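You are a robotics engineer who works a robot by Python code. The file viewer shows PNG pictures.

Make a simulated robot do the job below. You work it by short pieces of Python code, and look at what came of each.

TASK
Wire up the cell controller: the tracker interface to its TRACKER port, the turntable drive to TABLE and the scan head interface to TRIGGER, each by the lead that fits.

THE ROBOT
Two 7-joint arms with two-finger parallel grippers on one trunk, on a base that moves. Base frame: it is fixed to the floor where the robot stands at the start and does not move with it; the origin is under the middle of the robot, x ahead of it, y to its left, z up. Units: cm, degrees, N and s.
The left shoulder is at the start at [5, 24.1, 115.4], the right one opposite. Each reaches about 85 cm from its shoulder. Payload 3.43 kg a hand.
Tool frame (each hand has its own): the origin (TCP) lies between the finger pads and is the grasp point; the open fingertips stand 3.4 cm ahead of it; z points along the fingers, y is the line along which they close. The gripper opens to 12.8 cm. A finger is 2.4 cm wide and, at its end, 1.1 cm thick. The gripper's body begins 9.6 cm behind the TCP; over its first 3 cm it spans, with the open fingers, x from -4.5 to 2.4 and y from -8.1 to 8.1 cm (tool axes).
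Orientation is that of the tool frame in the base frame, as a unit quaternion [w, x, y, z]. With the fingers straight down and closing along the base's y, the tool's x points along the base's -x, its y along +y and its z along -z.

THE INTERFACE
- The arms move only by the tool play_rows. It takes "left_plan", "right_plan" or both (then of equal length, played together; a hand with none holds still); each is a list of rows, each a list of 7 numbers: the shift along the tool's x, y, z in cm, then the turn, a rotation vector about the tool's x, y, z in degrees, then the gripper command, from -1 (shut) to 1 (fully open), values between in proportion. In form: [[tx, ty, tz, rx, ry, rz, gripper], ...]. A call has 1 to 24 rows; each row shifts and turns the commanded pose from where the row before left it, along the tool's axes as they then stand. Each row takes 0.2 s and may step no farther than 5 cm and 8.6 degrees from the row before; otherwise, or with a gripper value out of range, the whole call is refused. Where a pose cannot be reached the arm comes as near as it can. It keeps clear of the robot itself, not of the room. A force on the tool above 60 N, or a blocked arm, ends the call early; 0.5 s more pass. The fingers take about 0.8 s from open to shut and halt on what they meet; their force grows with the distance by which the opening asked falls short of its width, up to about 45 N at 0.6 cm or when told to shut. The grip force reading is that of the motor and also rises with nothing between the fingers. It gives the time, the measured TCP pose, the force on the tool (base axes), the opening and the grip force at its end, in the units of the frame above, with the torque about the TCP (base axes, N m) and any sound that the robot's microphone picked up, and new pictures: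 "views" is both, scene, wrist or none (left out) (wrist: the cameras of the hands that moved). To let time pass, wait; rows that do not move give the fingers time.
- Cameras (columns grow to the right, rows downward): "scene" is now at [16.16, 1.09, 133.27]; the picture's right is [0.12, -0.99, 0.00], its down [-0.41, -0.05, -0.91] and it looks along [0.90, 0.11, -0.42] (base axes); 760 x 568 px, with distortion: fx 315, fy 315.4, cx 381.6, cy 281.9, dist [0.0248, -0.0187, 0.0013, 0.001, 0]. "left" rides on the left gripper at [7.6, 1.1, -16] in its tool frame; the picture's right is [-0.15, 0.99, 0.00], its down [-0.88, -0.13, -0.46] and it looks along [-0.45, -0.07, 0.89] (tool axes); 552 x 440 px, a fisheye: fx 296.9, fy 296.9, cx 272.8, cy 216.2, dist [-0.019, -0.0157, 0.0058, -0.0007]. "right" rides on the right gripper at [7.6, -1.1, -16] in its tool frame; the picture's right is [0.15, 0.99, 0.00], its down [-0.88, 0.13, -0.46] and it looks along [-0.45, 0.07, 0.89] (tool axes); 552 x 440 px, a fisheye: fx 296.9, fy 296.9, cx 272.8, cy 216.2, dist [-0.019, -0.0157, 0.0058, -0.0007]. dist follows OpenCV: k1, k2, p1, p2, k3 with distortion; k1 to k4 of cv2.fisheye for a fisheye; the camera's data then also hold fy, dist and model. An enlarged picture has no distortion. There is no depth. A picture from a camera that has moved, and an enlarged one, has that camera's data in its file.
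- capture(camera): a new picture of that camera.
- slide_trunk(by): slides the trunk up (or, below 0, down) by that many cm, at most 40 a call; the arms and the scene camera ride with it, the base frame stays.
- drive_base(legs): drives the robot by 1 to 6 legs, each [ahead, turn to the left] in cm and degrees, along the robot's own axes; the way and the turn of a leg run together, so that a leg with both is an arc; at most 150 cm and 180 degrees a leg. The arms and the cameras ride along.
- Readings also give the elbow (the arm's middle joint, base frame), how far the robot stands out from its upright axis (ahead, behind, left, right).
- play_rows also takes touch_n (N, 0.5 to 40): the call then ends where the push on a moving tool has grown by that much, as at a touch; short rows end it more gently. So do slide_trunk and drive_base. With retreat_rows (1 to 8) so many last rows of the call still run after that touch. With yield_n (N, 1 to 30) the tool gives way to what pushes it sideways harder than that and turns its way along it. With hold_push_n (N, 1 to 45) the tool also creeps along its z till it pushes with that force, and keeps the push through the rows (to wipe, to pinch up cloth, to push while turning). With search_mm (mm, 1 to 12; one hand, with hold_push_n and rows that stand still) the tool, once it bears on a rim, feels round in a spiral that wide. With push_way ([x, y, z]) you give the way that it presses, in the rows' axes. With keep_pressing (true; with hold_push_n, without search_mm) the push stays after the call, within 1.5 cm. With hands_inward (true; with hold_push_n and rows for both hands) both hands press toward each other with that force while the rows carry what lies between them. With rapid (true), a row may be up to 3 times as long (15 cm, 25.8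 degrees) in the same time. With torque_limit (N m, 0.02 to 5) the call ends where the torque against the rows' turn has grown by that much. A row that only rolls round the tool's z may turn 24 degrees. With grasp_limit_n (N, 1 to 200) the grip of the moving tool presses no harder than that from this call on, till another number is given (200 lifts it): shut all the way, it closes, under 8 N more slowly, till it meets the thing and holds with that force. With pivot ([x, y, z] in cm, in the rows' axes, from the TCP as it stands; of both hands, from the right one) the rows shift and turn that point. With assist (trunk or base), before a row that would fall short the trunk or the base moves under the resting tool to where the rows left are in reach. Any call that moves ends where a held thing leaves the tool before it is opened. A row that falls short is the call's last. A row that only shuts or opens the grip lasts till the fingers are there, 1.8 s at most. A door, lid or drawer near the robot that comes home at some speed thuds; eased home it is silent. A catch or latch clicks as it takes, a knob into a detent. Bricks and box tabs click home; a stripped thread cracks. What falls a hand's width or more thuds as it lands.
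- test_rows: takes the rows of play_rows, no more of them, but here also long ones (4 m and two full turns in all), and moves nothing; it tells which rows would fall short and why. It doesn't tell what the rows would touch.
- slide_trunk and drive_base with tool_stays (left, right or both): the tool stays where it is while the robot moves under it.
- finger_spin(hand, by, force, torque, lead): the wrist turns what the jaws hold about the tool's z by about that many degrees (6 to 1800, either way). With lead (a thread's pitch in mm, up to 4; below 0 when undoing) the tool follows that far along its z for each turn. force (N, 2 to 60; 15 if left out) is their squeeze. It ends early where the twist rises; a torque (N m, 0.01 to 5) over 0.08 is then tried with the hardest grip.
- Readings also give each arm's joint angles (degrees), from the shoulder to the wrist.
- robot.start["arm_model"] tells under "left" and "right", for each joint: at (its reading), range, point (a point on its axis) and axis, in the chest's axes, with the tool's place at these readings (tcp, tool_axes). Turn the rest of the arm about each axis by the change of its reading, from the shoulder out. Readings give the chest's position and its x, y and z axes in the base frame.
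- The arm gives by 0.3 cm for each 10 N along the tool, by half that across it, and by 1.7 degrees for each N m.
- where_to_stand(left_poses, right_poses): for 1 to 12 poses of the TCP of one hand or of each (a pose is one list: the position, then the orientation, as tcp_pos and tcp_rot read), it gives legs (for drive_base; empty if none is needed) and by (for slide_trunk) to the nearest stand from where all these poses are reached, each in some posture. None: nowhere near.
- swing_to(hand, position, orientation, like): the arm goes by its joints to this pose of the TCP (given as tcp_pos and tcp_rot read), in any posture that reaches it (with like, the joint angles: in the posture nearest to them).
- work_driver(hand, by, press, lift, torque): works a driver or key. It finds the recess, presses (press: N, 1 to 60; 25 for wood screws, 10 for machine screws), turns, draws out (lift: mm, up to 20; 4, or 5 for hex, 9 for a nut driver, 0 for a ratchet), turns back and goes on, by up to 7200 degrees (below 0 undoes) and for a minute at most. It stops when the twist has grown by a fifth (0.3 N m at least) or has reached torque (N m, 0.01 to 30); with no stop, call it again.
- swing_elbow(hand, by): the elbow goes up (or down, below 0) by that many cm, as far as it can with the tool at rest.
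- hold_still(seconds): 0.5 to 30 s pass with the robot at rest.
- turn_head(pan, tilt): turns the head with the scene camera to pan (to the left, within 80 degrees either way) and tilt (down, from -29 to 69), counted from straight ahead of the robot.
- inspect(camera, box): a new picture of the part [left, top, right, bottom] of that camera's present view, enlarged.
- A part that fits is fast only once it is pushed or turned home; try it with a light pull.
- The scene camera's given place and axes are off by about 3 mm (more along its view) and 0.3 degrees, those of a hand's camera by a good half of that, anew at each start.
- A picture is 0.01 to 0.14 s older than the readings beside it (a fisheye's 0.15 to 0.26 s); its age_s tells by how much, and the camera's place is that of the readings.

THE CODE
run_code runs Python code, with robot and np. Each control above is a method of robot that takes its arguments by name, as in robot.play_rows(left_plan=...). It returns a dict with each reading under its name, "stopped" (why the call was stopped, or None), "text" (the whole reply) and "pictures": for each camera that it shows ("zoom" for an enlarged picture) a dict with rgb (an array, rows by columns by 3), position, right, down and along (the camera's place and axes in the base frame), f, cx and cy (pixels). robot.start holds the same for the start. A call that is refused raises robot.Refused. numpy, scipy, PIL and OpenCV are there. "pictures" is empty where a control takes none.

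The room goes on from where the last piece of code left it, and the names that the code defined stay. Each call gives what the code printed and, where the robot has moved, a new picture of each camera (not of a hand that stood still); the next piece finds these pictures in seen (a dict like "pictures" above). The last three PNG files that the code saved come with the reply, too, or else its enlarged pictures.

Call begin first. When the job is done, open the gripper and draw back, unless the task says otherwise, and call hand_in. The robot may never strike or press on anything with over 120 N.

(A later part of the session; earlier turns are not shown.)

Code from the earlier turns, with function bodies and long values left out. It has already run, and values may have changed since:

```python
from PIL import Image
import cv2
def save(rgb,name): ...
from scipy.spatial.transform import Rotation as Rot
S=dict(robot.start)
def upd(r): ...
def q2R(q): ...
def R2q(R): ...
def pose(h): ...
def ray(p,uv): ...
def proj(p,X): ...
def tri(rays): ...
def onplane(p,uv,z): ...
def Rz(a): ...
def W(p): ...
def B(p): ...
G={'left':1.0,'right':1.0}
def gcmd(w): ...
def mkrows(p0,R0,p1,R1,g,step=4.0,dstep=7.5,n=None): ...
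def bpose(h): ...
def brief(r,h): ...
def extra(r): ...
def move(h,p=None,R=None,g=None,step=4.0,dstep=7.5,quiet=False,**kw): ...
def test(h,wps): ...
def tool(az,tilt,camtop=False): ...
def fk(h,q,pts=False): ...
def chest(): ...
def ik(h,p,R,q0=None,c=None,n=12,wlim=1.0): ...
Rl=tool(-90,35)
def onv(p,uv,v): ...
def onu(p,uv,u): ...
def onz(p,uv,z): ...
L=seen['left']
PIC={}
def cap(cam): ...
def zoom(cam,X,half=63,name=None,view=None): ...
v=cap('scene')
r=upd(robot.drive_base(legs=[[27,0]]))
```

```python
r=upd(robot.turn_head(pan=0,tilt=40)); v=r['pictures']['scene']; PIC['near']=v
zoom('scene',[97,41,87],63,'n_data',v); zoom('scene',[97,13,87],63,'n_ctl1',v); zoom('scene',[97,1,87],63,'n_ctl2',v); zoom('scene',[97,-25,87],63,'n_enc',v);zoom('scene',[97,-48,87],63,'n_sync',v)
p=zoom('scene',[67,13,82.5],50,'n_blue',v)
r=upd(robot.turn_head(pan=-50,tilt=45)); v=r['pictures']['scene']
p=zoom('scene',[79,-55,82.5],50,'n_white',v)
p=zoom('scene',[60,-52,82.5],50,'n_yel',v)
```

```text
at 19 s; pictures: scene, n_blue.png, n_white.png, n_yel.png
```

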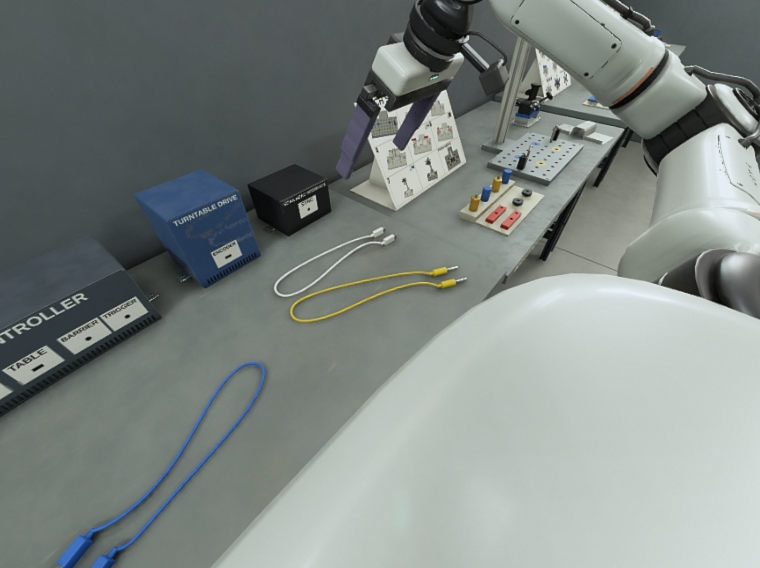

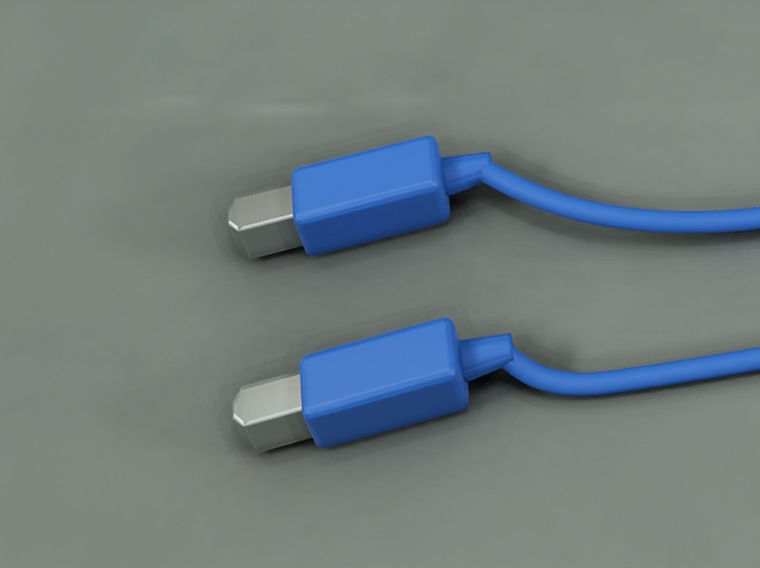

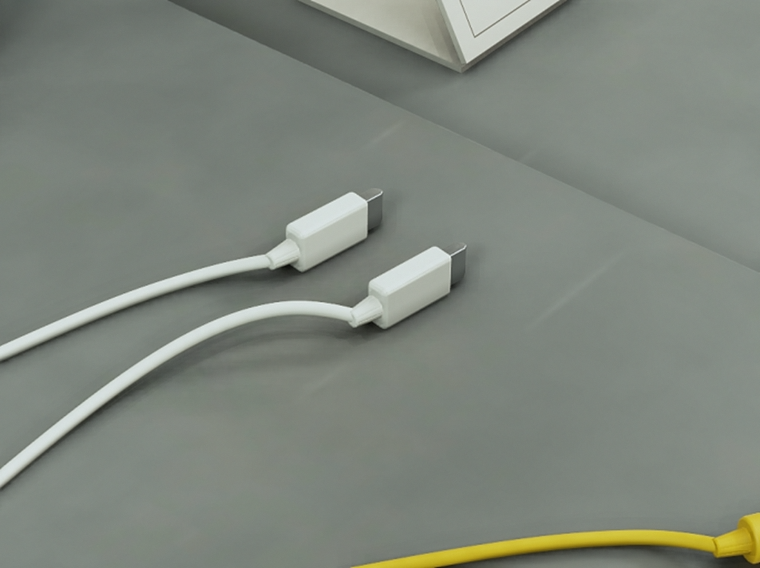

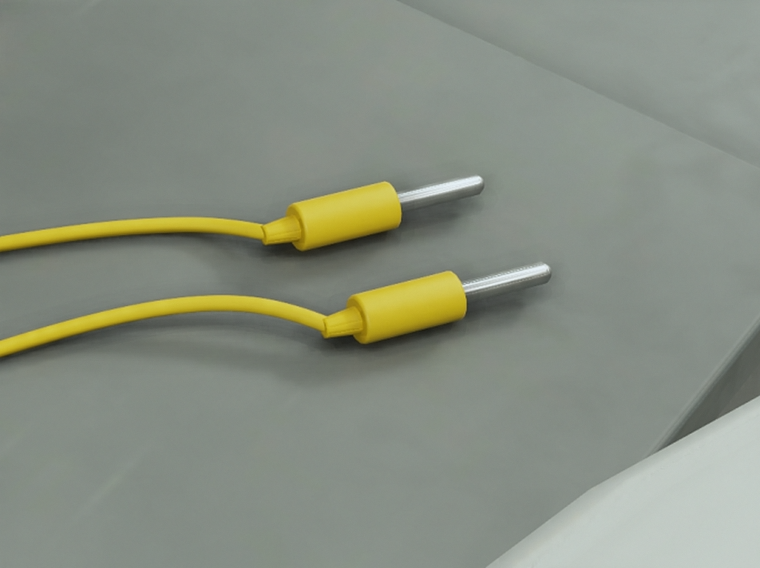

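```python
r=upd(robot.turn_head(pan=5,tilt=45))
test('left',[([65,45,105],Rl),([64,26,92],Rl)])
r=move('left',[65,45,105],Rl)
r=move('left',[64,27,93],Rl)
p=zoom('left',[66,14,83],46,'l_blue')
```

```text
every row is in reach
left t 23.2 pos [ 65.14  44.77 104.62] z [ 0.002 -0.569 -0.822] x [ 0.     0.822 -0.569] F [-0.6 -1.2  1.2] open 12.81 gf 0.0 J [37.3, 81.1, -13.4, 84.3, -62.8, 110.7, 100.8] stopped: None
   >> left joints allow a turn about the tool's z of: [270.0, -70.0]
left t 24.9 pos [63.6  27.1  93.45] z [ 0.001 -0.572 -0.82 ] x [ 0.004  0.82  -0.572] F [ 0.8  0.4 -0.1] open 12.81 gf 0.0 J [21.9, 78.7, -20.8, 116.8, -68.5, 78.0, 119.0] stopped: None
   >> left joints allow a turn about the tool's z of: [290.0, -50.0]
at 25 s; pictures: scene, left, l_blue.png
```

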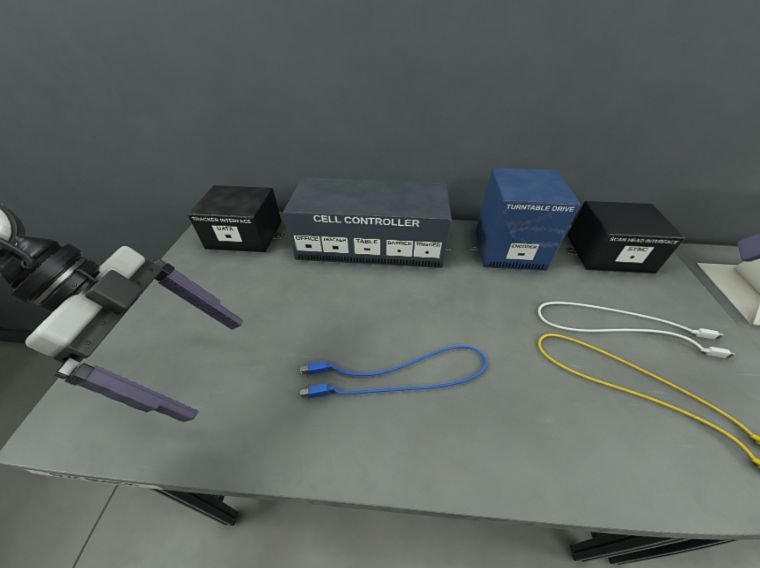

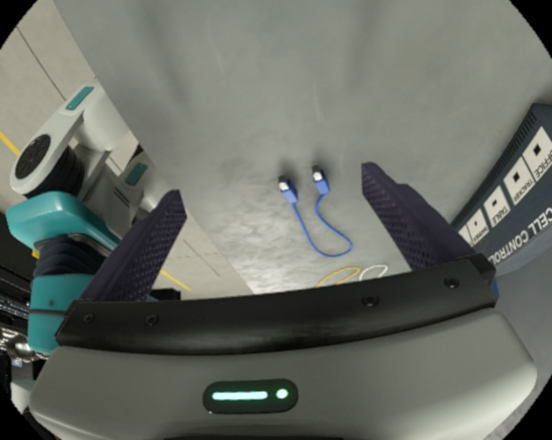

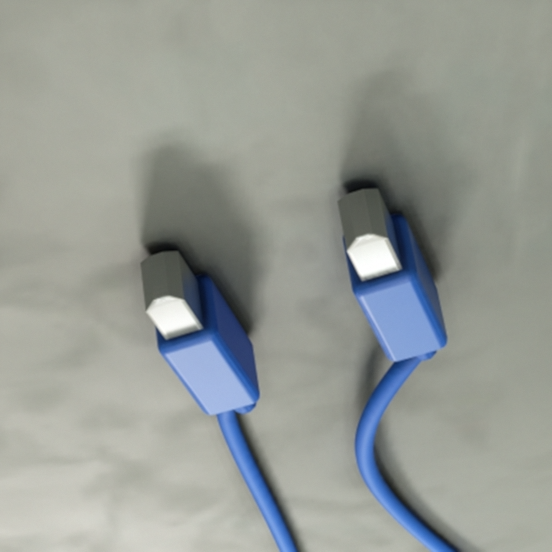

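```python
def T(*a):
    X,e=tri([ray(PIC[n] if isinstance(n,str) else n,uv) for n,uv in a]); return B(X).round(2),e
for nm,a,b in [('ff',(302,356),(207,338)),('fn',(305,409),(159,347)),('bf',(451,318),(249,403)),('bn',(457,369),(209,415)),('nose top near tip',(244,426),(147,311)),('nose top far tip',(241,385),(182,299))]:
    print(nm,T(('n_blue',a),('l_blue',b)))
def darkblob(p,uv,rad=30,thr=None):
    g=cv2.cvtColor(np.asarray(p['rgb']).astype(np.uint8),cv2.COLOR_RGB2GRAY).astype(float)
    x,y=map(int,uv); sub=g[max(0,y-rad):y+rad,max(0,x-rad):x+rad]
    t=thr or (np.percentile(sub,85)+sub.min())/2
    n,lab,st,ce=cv2.connectedComponentsWithStats((g<t).astype(np.uint8))
    l=lab[y,x]; return ce[l],st[l]
im=np.vstack([np.hstack([PIC['n_data']['rgb'],PIC['n_ctl1']['rgb']]),np.hstack([PIC['n_ctl2']['rgb'],PIC['n_enc']['rgb']])]); save(im,'a.png'); save(PIC['n_sync']['rgb'],'b.png')
```

```text
ff (array([64.73, 13.84, 84.01]), [0.104, 0.104])
fn (array([63.76, 13.58, 83.91]), [0.106, 0.106])
bf (array([65.44, 11.07, 84.01]), [0.123, 0.123])
bn (array([64.52, 10.78, 83.97]), [0.066, 0.066])
nose top near tip (array([63.59, 14.72, 83.74]), [0.041, 0.041])
nose top far tip (array([64.33, 14.96, 83.76]), [0.074, 0.074])
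at 25 s; pictures: a.png, b.png
```

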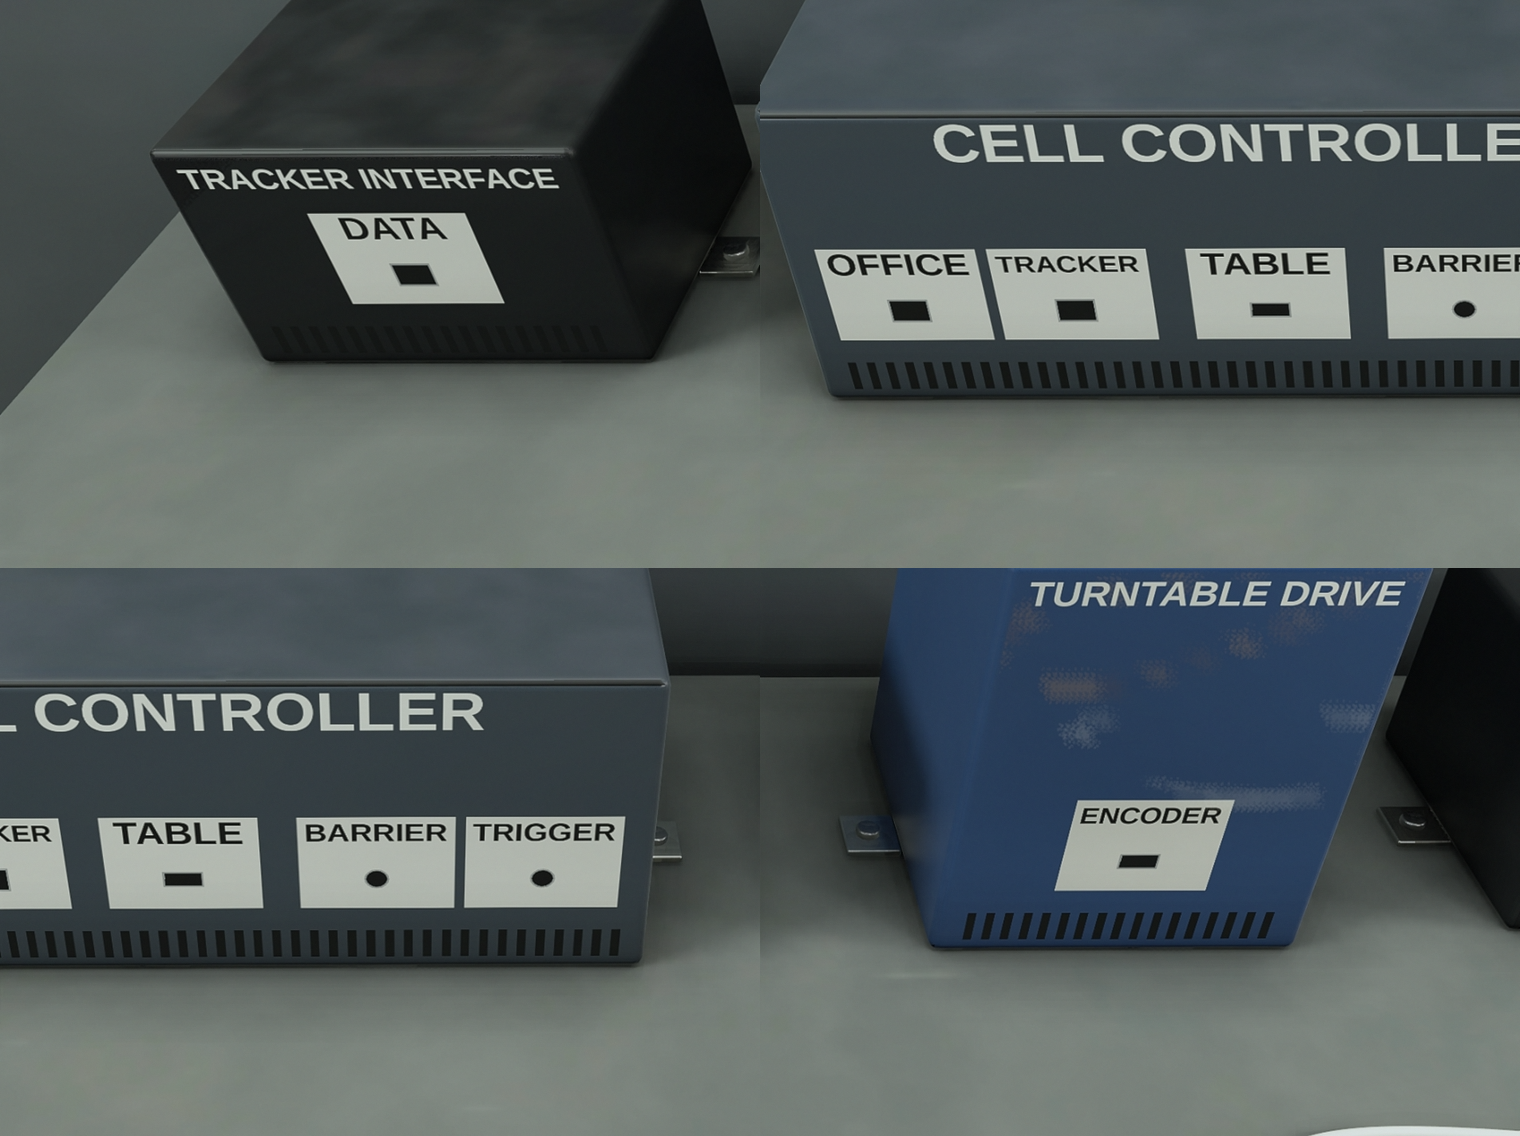

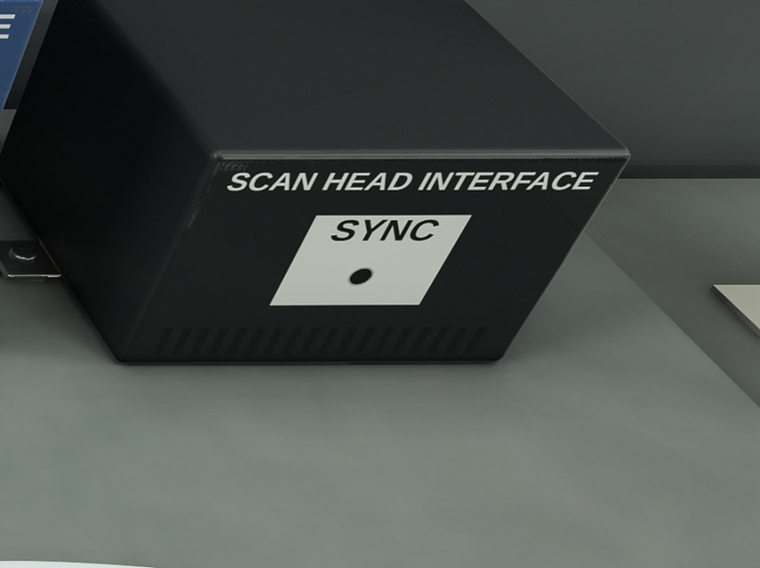

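```python
obs={'DATA':[('f_data',(403,279)),('n_data',(415,275))],'TRACKER':[('f_ctl',(231,300)),('n_ctl1',(316,310))],'TABLE':[('f_ctl',(377,300)),('n_ctl1',(510,310)),('n_ctl2',(183,311))],
'TRIGGER':[('f_ctl',(648,300)),('n_ctl2',(542,310))],'ENCODER':[('f_right',(152,291)),('n_enc',(379,293))],'SYNC':[('f_right',(619,281)),('n_sync',(361,276))]}
PORT={};OBS={}
for k,o in obs.items():
    oo=[(n,darkblob(PIC[n],uv)[0]) for n,uv in o]; OBS[k]=oo
    PORT[k]=T(*oo)[0]; print(k,T(*oo),[darkblob(PIC[n],uv)[1] for n,uv in o])
u=PORT['TRACKER'][0]
print('socket rj',onu(PIC['n_ctl1'],(297,300),u),onu(PIC['n_ctl1'],(337,320),u))
print('socket usb',onu(PIC['n_ctl1'],(491,303),u),onu(PIC['n_ctl1'],(530,316),u))
print('socket jack',onu(PIC['n_ctl2'],(531,310),u),onu(PIC['n_ctl2'],(553,310),u))
print('ctl bottom/top',onu(PIC['n_ctl1'],(400,398),u),onu(PIC['n_ctl1'],(400,113),u))
print('tt top',onu(PIC['f_right'],(200,46),PORT['ENCODER'][0]),'trk top',onu(PIC['f_data'],(400,178),PORT['DATA'][0]))
print('blue side bottom',onu(PIC['n_blue'],(320,446),63.7),onu(PIC['n_blue'],(305,415),63.7))
```

```text
DATA (array([97.52, 40.01, 87.02]), [0.01, 0.01]) [array([388, 271,  31,  16, 435], dtype=int32), array([392, 265,  44,  20, 718], dtype=int32)]
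TRACKER (array([95.65, 15.08, 86.91]), [0.005, 0.005]) [array([216, 292,  29,  17, 442], dtype=int32), array([297, 301,  39,  19, 692], dtype=int32)]
TABLE (array([95.7 ,  8.1 , 86.84]), [0.019, 0.012, 0.01]) [array([363, 295,  28,  11, 307], dtype=int32), array([492, 304,  38,  12, 445], dtype=int32), array([164, 305,  38,  13, 479], dtype=int32)]
TRIGGER (array([95.72, -4.89, 86.83]), [0.013, 0.013]) [array([640, 293,  16,  14, 170], dtype=int32), array([532, 302,  21,  16, 259], dtype=int32)]
ENCODER (array([ 96.74, -24.87,  86.8 ]), [0.015, 0.015]) [array([138, 286,  29,  11, 277], dtype=int32), array([359, 287,  40,  13, 472], dtype=int32)]
SYNC (array([ 97.82, -47.86,  86.72]), [0.005, 0.005]) [array([611, 274,  16,  14, 165], dtype=int32), array([350, 269,  22,  15, 251], dtype=int32)]
socket rj [95.65  15.704 87.38 ] [95.65  14.401 86.435]
socket usb [95.65   8.761 87.207] [95.65   7.405 86.59 ]
socket jack [95.65  -4.477 86.872] [95.65  -5.273 86.868]
ctl bottom/top [95.65  12.572 82.599] [95.65  11.069 95.406]
tt top [ 96.74  -25.109  99.176] trk top [97.52  38.819 92.353]
blue side bottom [63.7   13.467 82.711] [63.7   13.501 84.048]
at 25 s; pictures: none, as the robot has not moved
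```

```python
AZ=104.7
Rv=tool(AZ,0,True)
test('left',[([66,24,92],Rv),([66,24,86],Rv),([64.6,12.3,86],Rv)])
r=move('left',[66,24,92],Rv,g=gcmd(4))
r=move('left',[66,24,87.3],Rv)
r=move('left',[66,24,85.0],Rv,step=0.15,touch_n=3)
v=cap('scene'); p=zoom('scene',[66,24,85],63,'tip1',v)
```

```text
left hand would fall short: row 3 (row 3: joint 6, 7 at its end (1 is at the shoulder); short by 1.6 cm and 0.0 degrees; another posture of the arm reaches the last pose; with assist the robot looks for a place from which the rows are in reach)
left t 26.7 pos [66.34 24.16 92.16] z [-0.001 -0.011 -1.   ] x [-0.258  0.966 -0.011] F [-0.2  0.6  0.7] open 4.0 gf 0.0 J [57.8, 52.6, -50.4, 120.4, -100.2, 110.0, 164.7] stopped: None
   >> left joints allow a turn about the tool's z of: [330.0, 0.0]
left t 27.6 pos [65.91 23.86 87.21] z [-0.005  0.003 -1.   ] x [-0.249  0.968  0.004] F [-0.  -0.1  0.4] open 4.0 gf 0.1 J [55.2, 54.3, -57.8, 120.6, -105.5, 102.3, 163.8] stopped: None
   >> left joints allow a turn about the tool's z of: [340.0, -10.0]
left t 30.8 pos [66.03 23.94 85.37] z [ 0.004  0.004 -1.   ] x [-0.255  0.967  0.003] F [-0.5  0.4  0.6] open 4.0 gf 0.0 J [53.1, 54.5, -58.8, 120.1, -108.2, 99.9, 163.4] stopped: stopped in row 14 (left hand): the force on the tool changed by as much as was asked; the commanded pose now lies on the row's line, as far along as the tool got
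   >> left joints allow a turn about the tool's z of: [340.0, -10.0]
   >> stopped in row 14 (left hand): the force on the tool changed by as much as was asked; the commanded pose now lies on the row's line, as far along as the tool got
at 31 s; pictures: scene, left, tip1.png
```

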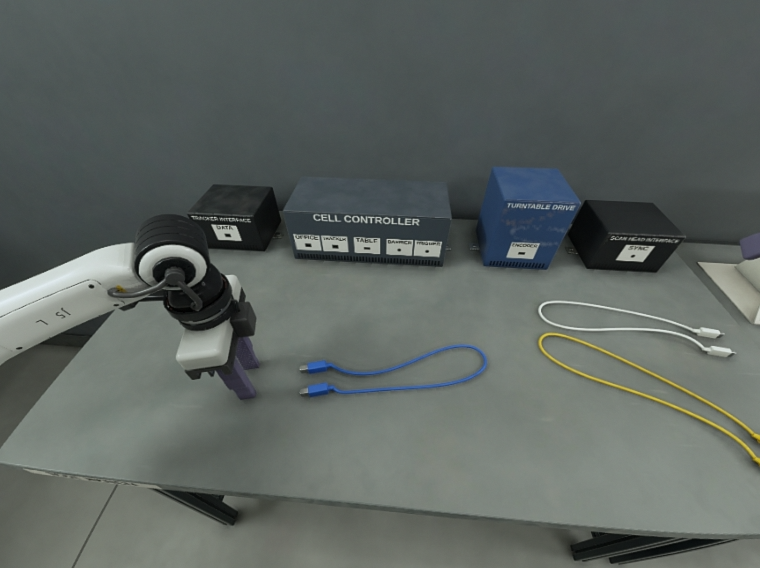

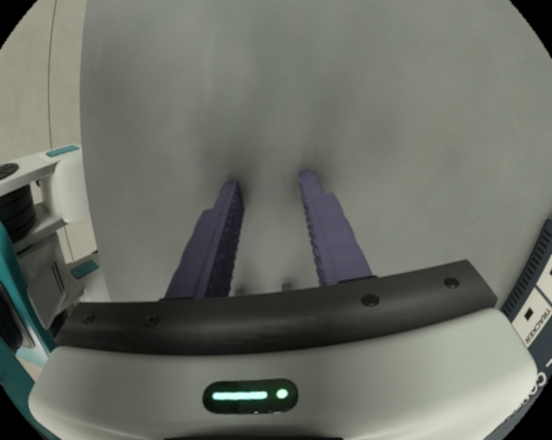

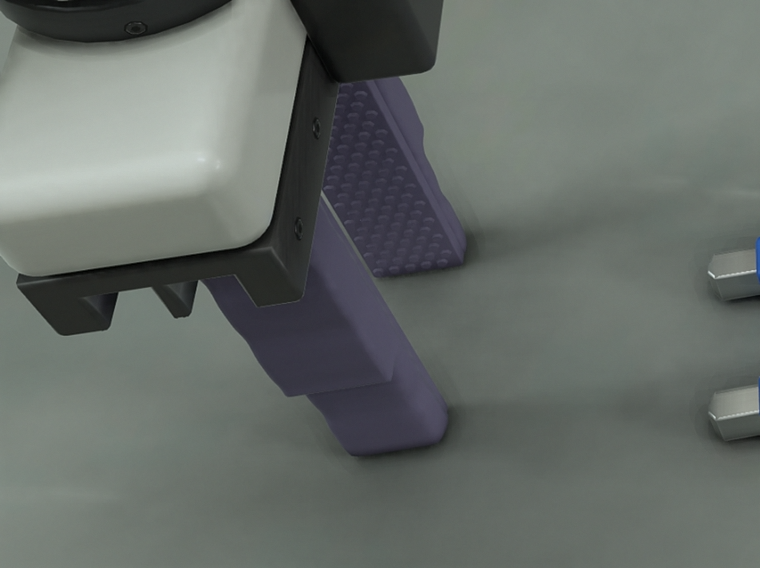

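```python
from PIL import ImageDraw
def overlay(p,segs,name,col=(255,0,0),scale=1):
    im=Image.fromarray(np.asarray(p['rgb']).astype(np.uint8))
    if scale!=1: im=im.resize((im.width*scale,im.height*scale),Image.BICUBIC)
    d=ImageDraw.Draw(im)
    for s in segs:
        uv=(proj(p,np.array([W(x) for x in s]))+0.5)*scale-0.5
        d.line([tuple(x) for x in uv],fill=col,width=1)
    im.save(name); return im
def fingersegs(h,w=None):
    p,R=bpose(h); w=S[h+'_opening'] if w is None else w; segs=[]
    for s in(-1,1):
        segs.append([p+R@np.array(c) for c in [(-1.2,s*w/2,0),(-1.2,s*w/2,3.4),(1.2,s*w/2,3.4),(1.2,s*w/2,0)]])
        segs.append([p+R@np.array(c) for c in [(-1.2,s*w/2,3.4),(-1.2,s*(w/2+1.1),3.4),(1.2,s*(w/2+1.1),3.4),(1.2,s*w/2,3.4)]])
    return segs
overlay(PIC['tip1'],fingersegs('left'),'a.png')
p,R=bpose('left')
z=zoom('left',p+R@np.array([0,0,2.5]),70,'tip1l'); overlay(z,fingersegs('left'),'b.png',scale=2)
print(S['chest position'],S['robot x, y, heading'])
```

```text
[25.46, 9.83, 115.21] [25.14, 9.74, 21.1]
at 31 s; pictures: a.png, tip1l.png, b.png
```

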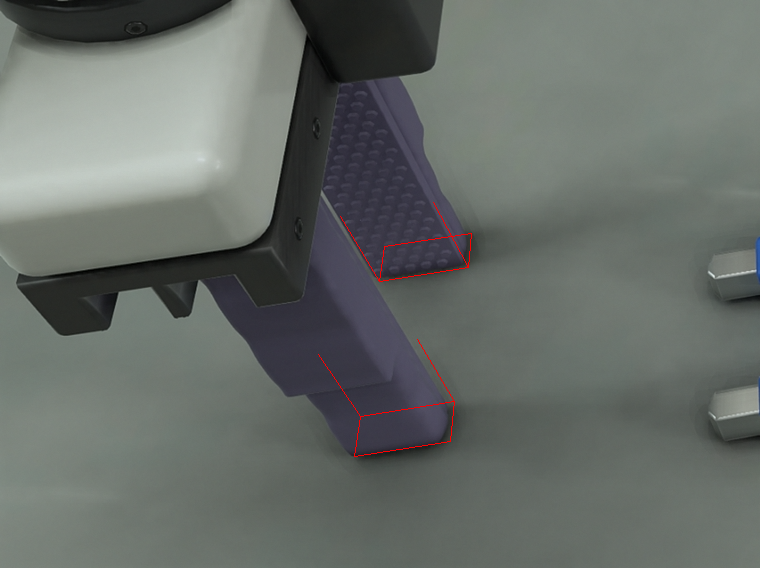

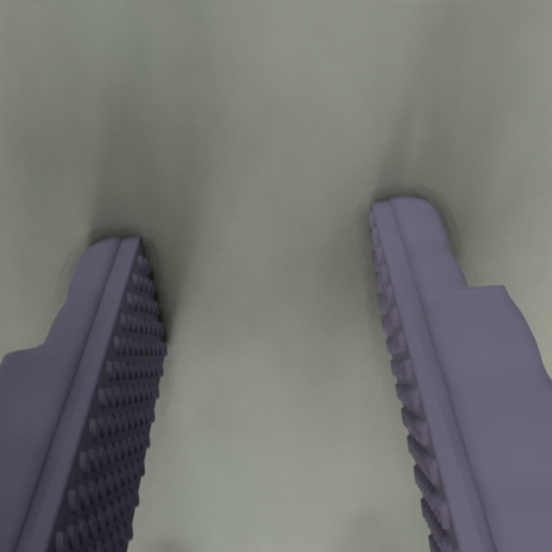

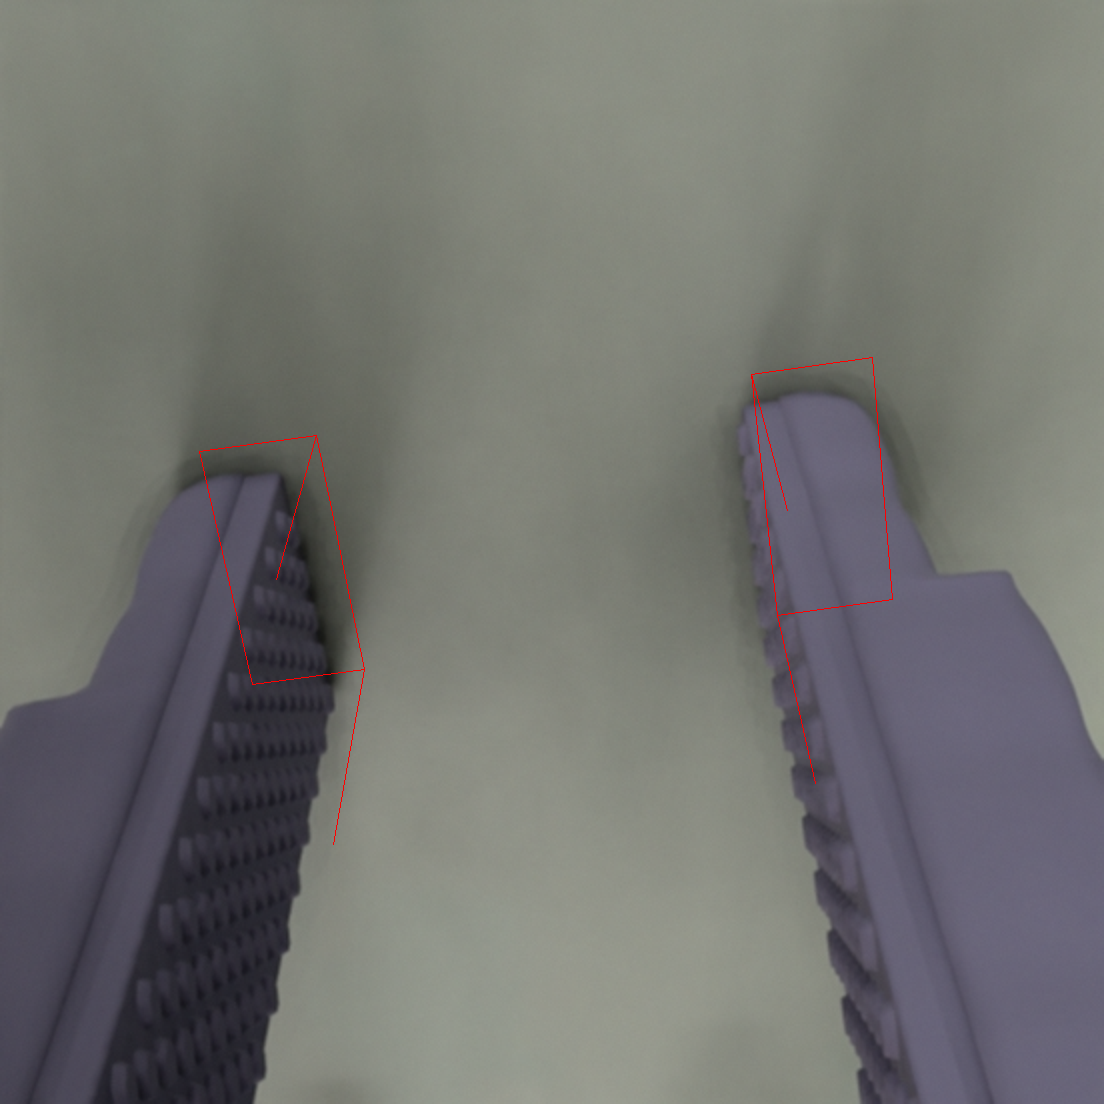

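```python
ZT=82.0
nb=PIC['n_blue']
for z in (83.55,83.8):
    print(z,[onz(nb,uv,z).round(2) for uv in [(302,356),(305,409),(451,318),(457,369)]])
print('bottom near edge',[onz(nb,uv,82.08).round(2) for uv in [(320,446),(467,408)]])
print('far plug',[onz(nb,uv,83.55).round(2) for uv in [(294,171),(296,219),(433,136),(438,184)]])
r=move('left',[66,24,92],Rv)
Rv2=tool(AZ,0,False)
Rm=tool(AZ-90,0,True)
test('left',[([66,22,92],Rm),([65,18,92],Rv2),([64.6,12.3,88],Rv2)])
```

```text
83.55 [array([65.06, 13.96, 83.55]), array([64.04, 13.67, 83.55]), array([65.8 , 11.17, 83.55]), array([64.79, 10.87, 83.55])]
83.8 [array([64.94, 13.89, 83.8 ]), array([63.92, 13.6 , 83.8 ]), array([65.68, 11.11, 83.8 ]), array([64.67, 10.81, 83.8 ])]
bottom near edge [array([63.97, 13.65, 82.08]), array([64.69, 10.88, 82.08])]
far plug [array([68.93, 15.  , 83.55]), array([67.88, 14.72, 83.55]), array([69.7 , 12.24, 83.55]), array([68.63, 11.94, 83.55])]
left t 31.7 pos [65.94 24.06 92.01] z [ 0.     0.003 -1.   ] x [-0.256  0.967  0.003] F [-0.5 -0.8  0.2] open 4.0 gf 0.0 J [60.8, 54.5, -55.3, 121.2, -99.2, 107.1, 165.5] stopped: None
   >> left joints allow a turn about the tool's z of: [330.0, 0.0]
every row is in reach
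at 32 s; pictures: scene, left
```

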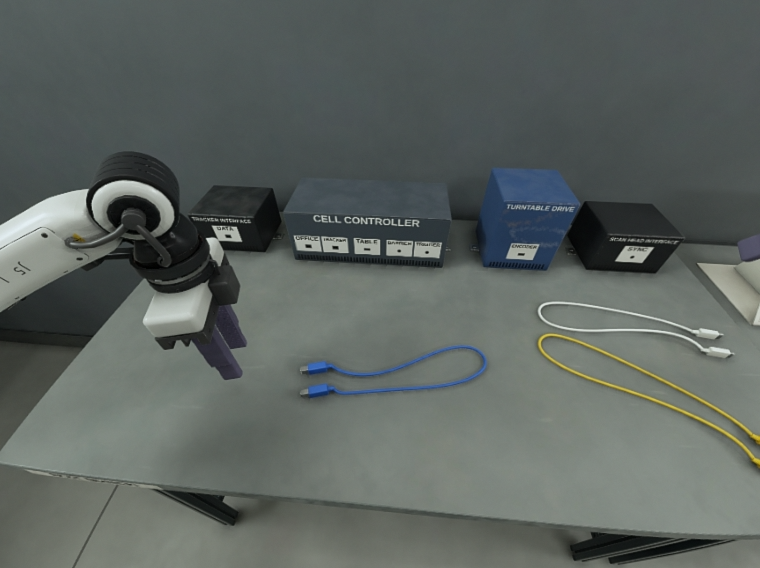

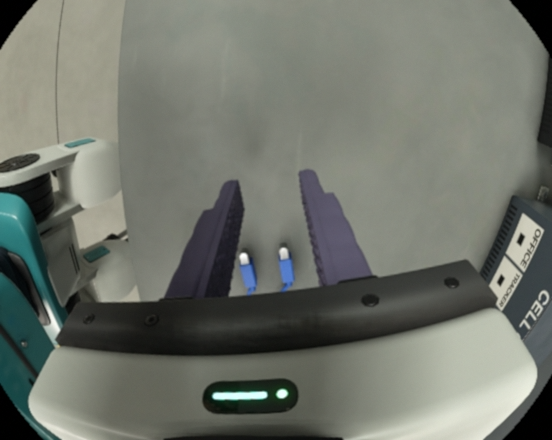

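```python
def azv(az): return np.array([np.cos(np.radians(az)),np.sin(np.radians(az)),0])
UP=np.array([0,0,1.])
def settle(h,p,R,n=2,**kw):
    for i in range(n):
        p0,R0=bpose(h)
        if np.linalg.norm(p0-p)<0.06 and np.degrees(np.linalg.norm(Rot.from_matrix(R0.T@R).as_rotvec()))<0.3: break
        r=move(h,p,R,quiet=True,**kw)
    p0,R0=bpose(h); print('settled',h,p0.round(2),'err',(p0-p).round(2),np.degrees(Rot.from_matrix(R0@R.T).as_rotvec()).round(2))
def wait(h,n=3,**kw):
    return upd(robot.play_rows(**{h+'_plan':[[0,0,0,0,0,0,G[h]]]*n},**kw))
c1=np.array([64.92,12.42,82.8]); nn=azv(AZ-90); aa=azv(AZ)
r=move('left',[66,22,92],Rm,g=gcmd(5.4),quiet=True)
tp=c1-1.5*nn+0.2*aa
r=move('left',[tp[0],tp[1],90],Rv2)
r=move('left',[tp[0],tp[1],87.6],Rv2,step=1); r=wait('left'); brief(r,'left')
v=cap('scene'); p=zoom('scene',c1,50,'s1',v); p=zoom('left',c1,70,'s2')
```

```text
left t 37.6 pos [63.42 12.18 89.8 ] z [-0.001  0.004 -1.   ] x [ 0.259 -0.966 -0.004] F [ 0.4 -0.5 -0.2] open 5.42 gf 0.1 J [72.6, 37.0, -75.3, 121.6, -99.8, 100.9, 7.1] stopped: None
   >> left joints allow a turn about the tool's z of: [180.0, -160.0]
left t 38.5 pos [63.39 12.27 87.6 ] z [ 0.007  0.001 -1.   ] x [ 0.252 -0.968  0.001] F [-0.2 -0.2  0.5] open 5.42 gf 0.1 J [70.2, 37.8, -77.0, 121.9, -103.4, 98.4, 6.3] stopped: None
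   >> left joints allow a turn about the tool's z of: [180.0, -170.0]
left t 39.2 pos [63.38 12.25 87.6 ] z [ 0.007  0.001 -1.   ] x [ 0.252 -0.968  0.001] F [-0.5 -1.1 -0.2] open 5.42 gf 0.0 J [70.2, 37.8, -77.0, 121.9, -103.4, 98.4, 6.3] stopped: None
at 39 s; pictures: scene, left, s1.png, s2.png
```

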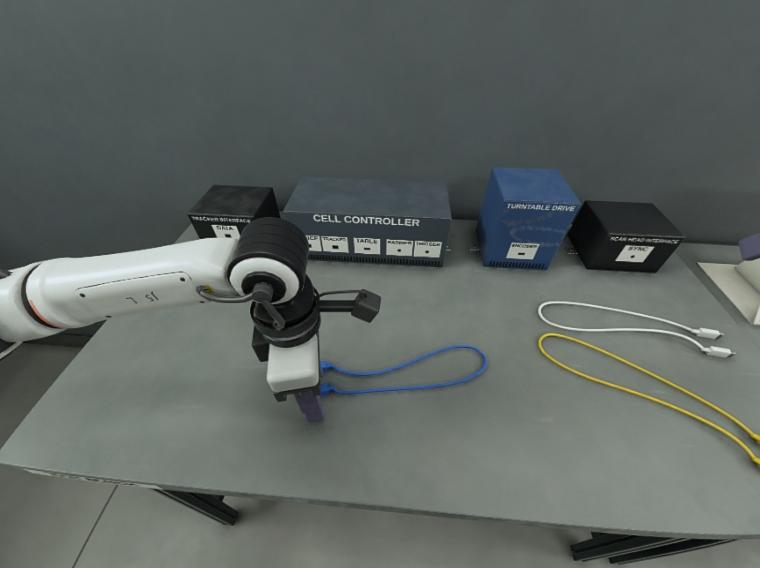

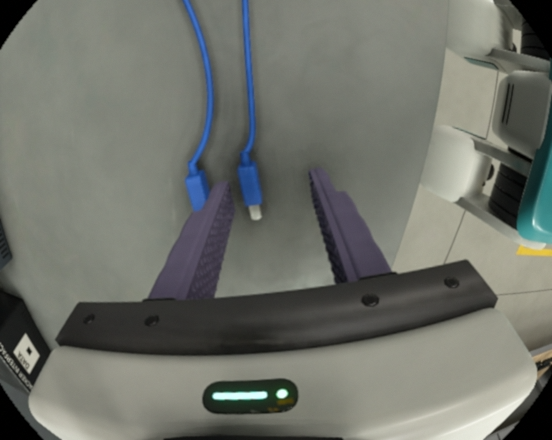

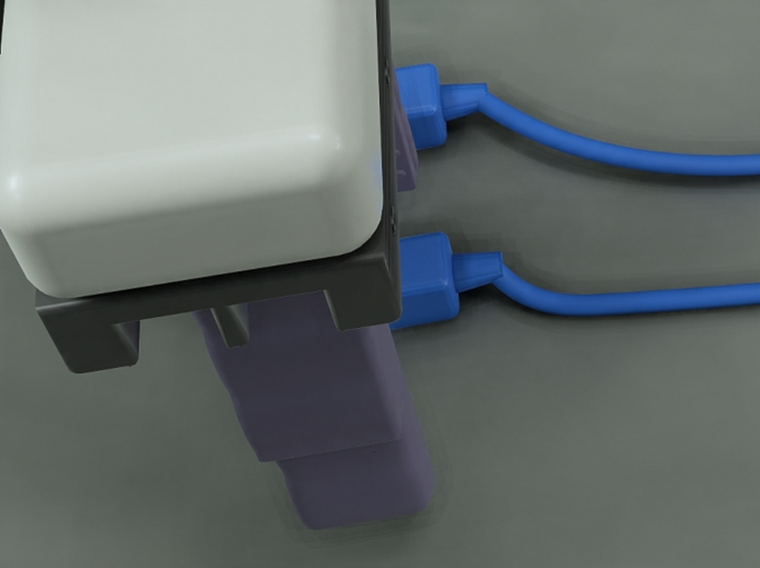

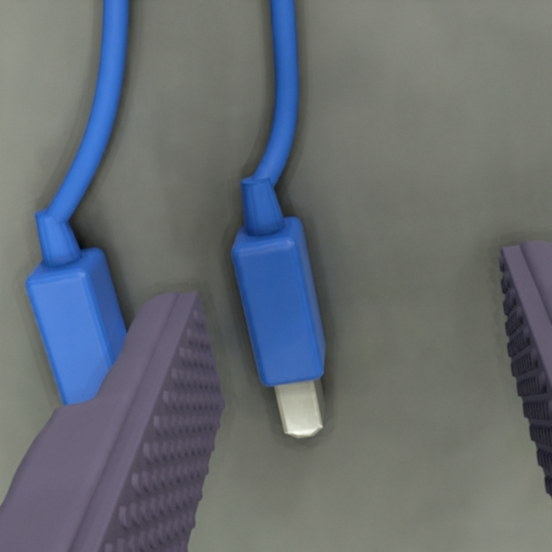

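```python
def path(h,wps,step=4.0,dstep=7.5,quiet=False,**kw):
    p0,R0=bpose(h); rows=[]
    for w in wps:
        p=np.array(w[0],float);R=w[1]
        if len(w)>2: G[h]=w[2]
        rows+=mkrows(p0,R0,p,R,G[h],step,dstep); p0,R0=p,R
    for i in range(0,len(rows),24):
        r=upd(robot.play_rows(**{h+'_plan':rows[i:i+24]},**kw))
        if r['stopped']: break
    if not quiet or r['stopped']: brief(r,h); extra(r)
    return r
def tipP(s,hh): # inner tip edge of the far finger at s along n from plug centre, hh over bench
    q=c1+(s-2.71)*nn+0.1*aa; q[2]=ZT+hh+3.4; return q
r=path('left',[(tipP(1.0,1.15),Rv2)],step=0.4)
r=path('left',[(tipP(s,hh),Rv2) for s,hh in [(0.6,1.15),(0.3,1.36),(-0.1,1.52),(-0.6,1.6),(-1.1,1.55)]],step=0.15)
r=wait('left')
p=zoom('left',c1,70,'s2')
```

```text
left t 40.1 pos [63.28 12.15 86.54] z [-0.    -0.003 -1.   ] x [ 0.254 -0.967  0.003] F [0.3 0.2 1.1] open 5.42 gf 0.1 J [69.1, 37.6, -77.9, 121.3, -104.5, 97.5, 6.0] stopped: None
   >> left joints allow a turn about the tool's z of: [180.0, -170.0]
left t 43.9 pos [61.08 11.48 86.97] z [-0.    -0.003 -1.   ] x [ 0.254 -0.967  0.003] F [-0.2  0.2  0. ] open 5.42 gf 0.0 J [68.8, 36.9, -78.0, 125.2, -104.4, 98.6, 10.3] stopped: None
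   >> left joints allow a turn about the tool's z of: [180.0, -160.0]
at 45 s; pictures: scene, left, s2.png
```

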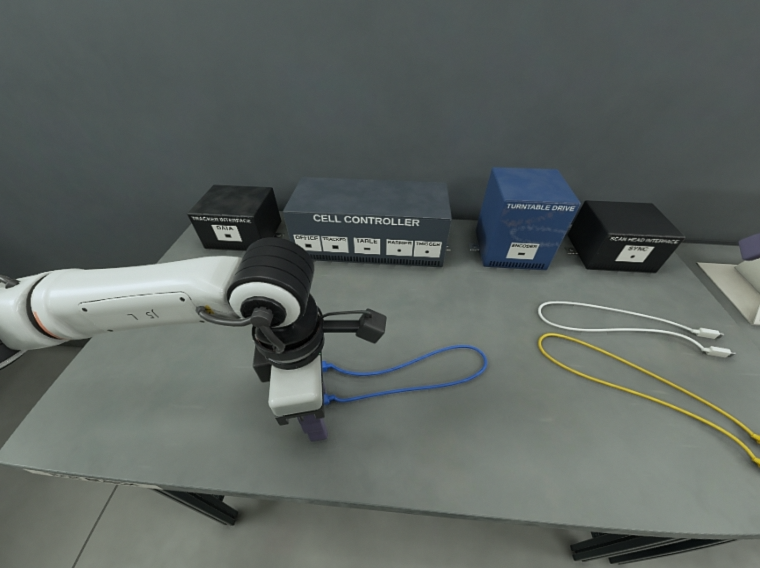

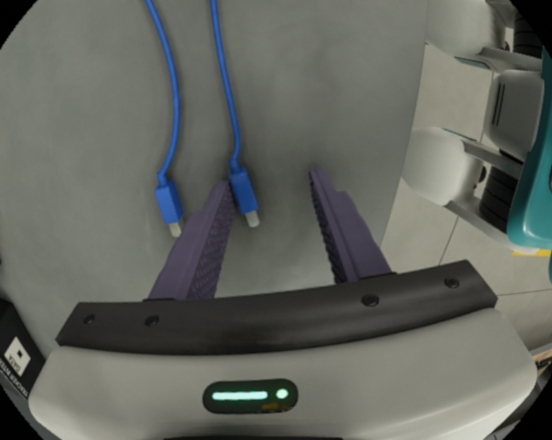

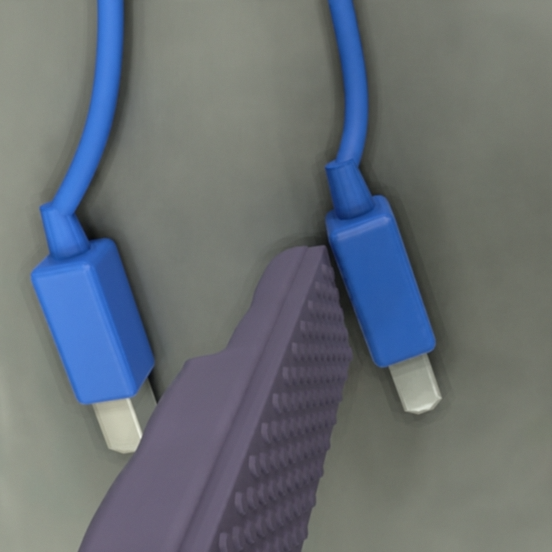

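```python
p,R=bpose('left')
r=move('left',p+[0,0,8],R)
def Rax(ax,deg): return Rot.from_rotvec(np.array(ax,float)*np.radians(deg)).as_matrix()
TB=30
RA=lambda ct: Rax([1,0,0],45)@tool(0,0,ct)
RBh=lambda ct: Rax([1,0,0],-45)@tool(0,TB,ct)
print(RA(False)[:,2],RBh(True)[:,2])
H=np.array([68,4,95.])
qr=S['right_joint angles'];ql=S['left_joint angles']
for ct in (False,True):
    print('A',ct)
    print(' pick',ik('right',[64,13,86],tool(110,0,ct),n=8)[:3])
    print(' hand',ik('right',H-3*RA(ct)[:,2],RA(ct),n=8)[:3])
    print(' white',ik('right',[80,-57,86],tool(-90,0,ct),n=8,c=[27,-28,115.3])[:3])
for ct in (False,True):
    print('B',ct)
    print(' hand',ik('left',H-3*RBh(ct)[:,2],RBh(ct),n=8)[:3])
    for k in('DATA','TRACKER'): print(' ',k,ik('left',PORT[k]+[-3.8,0,2.4],tool(0,TB,ct),n=8)[:3])
```

```text
left t 45.6 pos [61.27 11.44 95.18] z [ 0.001 -0.004 -1.   ] x [ 0.254 -0.967  0.004] F [ 0.1 -0.2  0.8] open 5.42 gf 0.0 J [84.8, 36.9, -77.0, 125.4, -87.8, 100.2, 13.2] stopped: None
   >> left joints allow a turn about the tool's z of: [180.0, -160.0]
[ 0.     0.707 -0.707] [ 0.5   -0.612 -0.612]
A False
 pick [(np.float64(12.4), array([ 86., -11., -97.,  80.,  87., -84., -19.]), array([ 62., -17., 113.])), (np.float64(11.4), array([ 89., -11., -99.,  80., -89.,  81., 161.]), array([ 62., -17., 114.]))]
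 hand [(np.float64(31.1), array([  75.,   39.,  -75.,  113.,  -84.,   57., -112.]), array([ 57., -42., 109.])), (np.float64(31.1), array([ 69.,  37., -67., 113.,  93., -62.,  69.]), array([ 56., -42., 107.])), (np.float64(0.5), array([ -66.,  146.,   58.,  113.,  -45.,   27., -133.]), array([ 57., -40., 125.]))]
 white [(np.float64(33.8), array([ 88.,  46., -97.,  82., -90.,  81., -54.]), array([ 55., -73., 114.])), (np.float64(30.6), array([ 83.,  46., -90.,  82.,  86., -84., 126.]), array([ 55., -73., 113.])), (np.float64(1.5), array([  53.,  -21.,   39.,   82.,  133.,  114., -125.]), array([ 56., -42.,  99.]))]
A True
 pick [(np.float64(12.1), array([ 89., -11., -99.,  80., -90.,  81., -19.]), array([ 62., -17., 114.])), (np.float64(11.5), array([ 85., -10., -96.,  80.,  86., -85., 160.]), array([ 62., -17., 113.]))]
 hand [(np.float64(31.1), array([ 76.,  39., -77., 113., -82.,  56.,  68.]), array([ 57., -42., 110.])), (np.float64(31.1), array([  68.,   37.,  -67.,  113.,   93.,  -63., -111.]), array([ 56., -42., 106.]))]
 white [(np.float64(33.8), array([ 88.,  46., -97.,  82., -90.,  81., 126.]), array([ 55., -73., 114.])), (np.float64(31.6), array([ 85.,  46., -92.,  82.,  87., -83., -54.]), array([ 55., -73., 113.])), (np.float64(0.1), array([ 54., -23.,  42.,  82., 130., 112.,  53.]), array([ 56., -41., 100.]))]
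B False
 hand [(np.float64(0.4), array([  51.,   56.,  -59.,  144., -132.,   59.,  -83.]), array([ 48.,  49., 104.])), (np.float64(0.4), array([ 46.,  54., -54., 144.,  49., -62.,  94.]), array([ 47.,  48., 103.]))]
  DATA [(np.float64(49.3), array([ 68.,  50., -62.,  70.,  65., -66.,  18.]), array([ 53.,  46., 108.])), (np.float64(32.9), array([ 50.,  35., -20.,  70.,  39., -82.,   4.]), array([ 54.,  41., 100.])), (np.float64(13.9), array([  85.,   53.,  -93.,   70., -101.,   55., -158.]), array([ 53.,  47., 113.]))]
  TRACKER [(np.float64(46.6), array([  90.,   29., -100.,   82., -115.,   63., -119.]), array([ 61.,  37., 115.])), (np.float64(39.8), array([ 74.,  29., -76.,  82.,  52., -75.,  53.]), array([ 60.,  37., 108.])), (np.float64(33.0), array([ 65.,  26., -61.,  82.,  43., -82.,  47.]), array([ 59.,  36., 104.]))]
B True
 hand [(np.float64(0.4), array([  43.,   53.,  -50.,  144., -131.,   63.,   92.]), array([ 47.,  48., 101.])), (np.float64(0.4), array([ 59.,  58., -68., 144.,  47., -55., -79.]), array([ 48.,  49., 107.])), (np.float64(0.4), array([-52., 134.,  38., 144.,  17., -29., -24.]), array([ 51.,  45., 128.]))]
  DATA [(np.float64(57.0), array([  80.,   52.,  -84.,   70., -105.,   58.,   21.]), array([ 53.,  47., 112.])), (np.float64(18.0), array([ 58.,  -5.,  43.,  70., -22., -88., 143.]), array([ 60.,  22., 100.])), (np.float64(13.2), array([  81.,   53.,  -86.,   70.,   76.,  -57., -159.]), array([ 53.,  47., 112.]))]
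  TRACKER [(np.float64(47.2), array([  88.,   30.,  -97.,   82., -117.,   65.,   60.]), array([ 60.,  37., 114.])), (np.float64(46.9), array([  84.,   30.,  -91.,   82.,   60.,  -68., -122.]), array([ 60.,  38., 112.])), (np.float64(1.5), array([ 43., -17.,   4.,  82., 162.,  94.,  -1.]), array([54., 15., 95.]))]
at 46 s; pictures: scene, left
```

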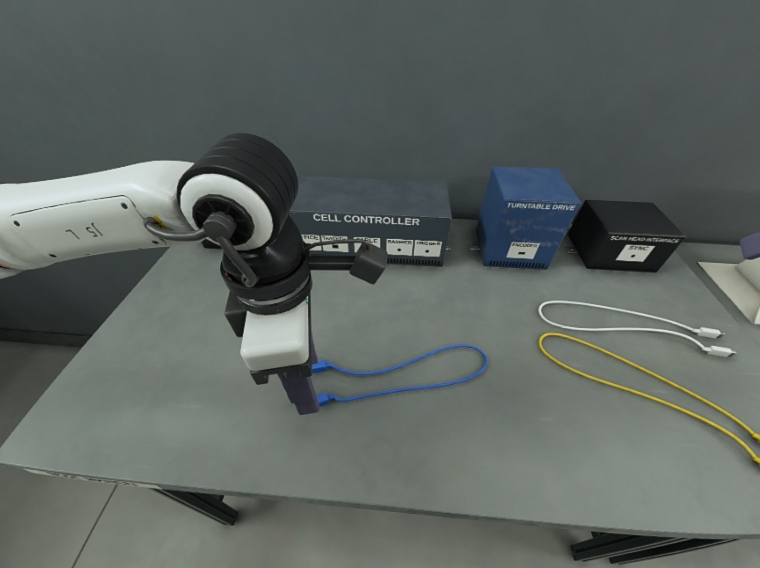

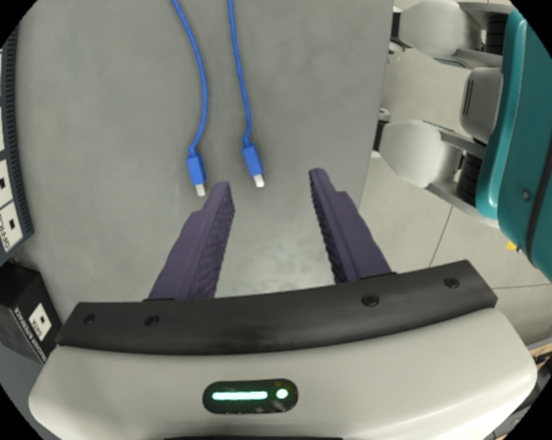

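```python
RI=tool(0,TB,True)
def shot(cam,X,half,name):
    p=zoom(cam,X,half); PIC[name]=p; p['cam']=cam; return p
def montage(names,fn,cols=3,mark=None):
    ims=[np.asarray(PIC[n]['rgb']).astype(np.uint8) for n in names]
    Hh=max(i.shape[0] for i in ims);Ww=max(i.shape[1] for i in ims)
    rows=(len(ims)+cols-1)//cols; M=np.zeros((rows*Hh,cols*Ww,3),np.uint8)
    for k,i in enumerate(ims): M[(k//cols)*Hh:(k//cols)*Hh+i.shape[0],(k%cols)*Ww:(k%cols)*Ww+i.shape[1]]=i
    save(M,fn)
poses=[('c1',[80,15,96],tool(0,50,True),'TRACKER'),('c2',[88,15,90],RI,'TRACKER'),('c3',[84,22,92],tool(-25,65,True),'TRACKER'),('c4',[84,40,92],tool(0,65,True),'DATA'),('c5',[90,40,90],RI,'DATA')]
test('left',[(p,R) for n,p,R,k in poses])
```

```text
every row is in reach
at 46 s; pictures: scene
```

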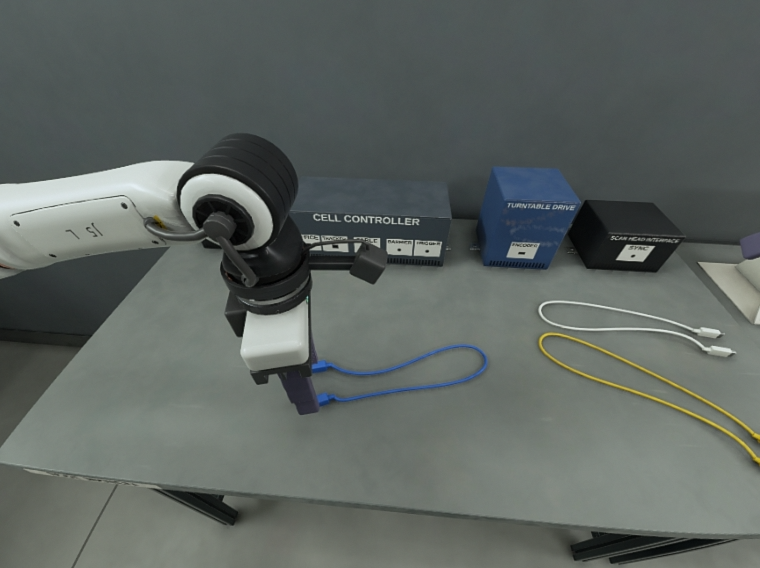

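```python
for n,p,R,k in poses:
    r=move('left',p,R,g=gcmd(6)); 
    if r['stopped']: break
    wait('left',2); shot('left',PORT[k],70,n)
montage([x[0] for x in poses],'a.png')
```

```text
left t 48.4 pos [79.97 14.83 95.79] z [ 0.762  0.004 -0.647] x [ 0.647 -0.005  0.762] F [-0.1 -0.6  0.3] open 6.02 gf 0.1 J [70.9, 43.8, -78.4, 126.3, -151.1, 87.4, 78.7] stopped: None
   >> left joints allow a turn about the tool's z of: [300.0, -110.0]
left t 50.0 pos [87.8  15.14 89.72] z [ 0.504 -0.004 -0.864] x [0.864 0.005 0.504] F [-0.9  0.5  0.3] open 6.02 gf 0.1 J [72.7, 33.9, -75.8, 93.8, -129.6, 78.8, 59.4] stopped: None
   >> left joints allow a turn about the tool's z of: [250.0, -140.0]
left t 52.1 pos [84.25 21.88 92.17] z [ 0.818 -0.384 -0.429] x [ 0.386 -0.187  0.903] F [ 0. -1. -1.] open 6.02 gf 0.1 J [52.3, 67.3, -71.7, 116.1, -160.6, 27.5, 57.2] stopped: None
   >> left joints allow a turn about the tool's z of: [230.0, -210.0]
left t 54.7 pos [83.99 39.91 92.1 ] z [ 0.908 -0.    -0.418] x [0.418 0.004 0.908] F [0.4 0.4 0.1] open 6.02 gf 0.0 J [7.1, 71.8, -21.3, 114.0, -163.9, 34.9, 59.8] stopped: None
   >> left joints allow a turn about the tool's z of: [230.0, -230.0]
left t 57.3 pos [89.91 40.02 89.89] z [ 0.498 -0.006 -0.867] x [ 0.867 -0.001  0.498] F [0.9 0.8 0.6] open 6.02 gf 0.2 J [52.4, 51.5, -40.5, 82.0, -124.2, 75.1, 17.7] stopped: None
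   >> left joints allow a turn about the tool's z of: [190.0, -180.0]
at 58 s; pictures: scene, left, a.png
```

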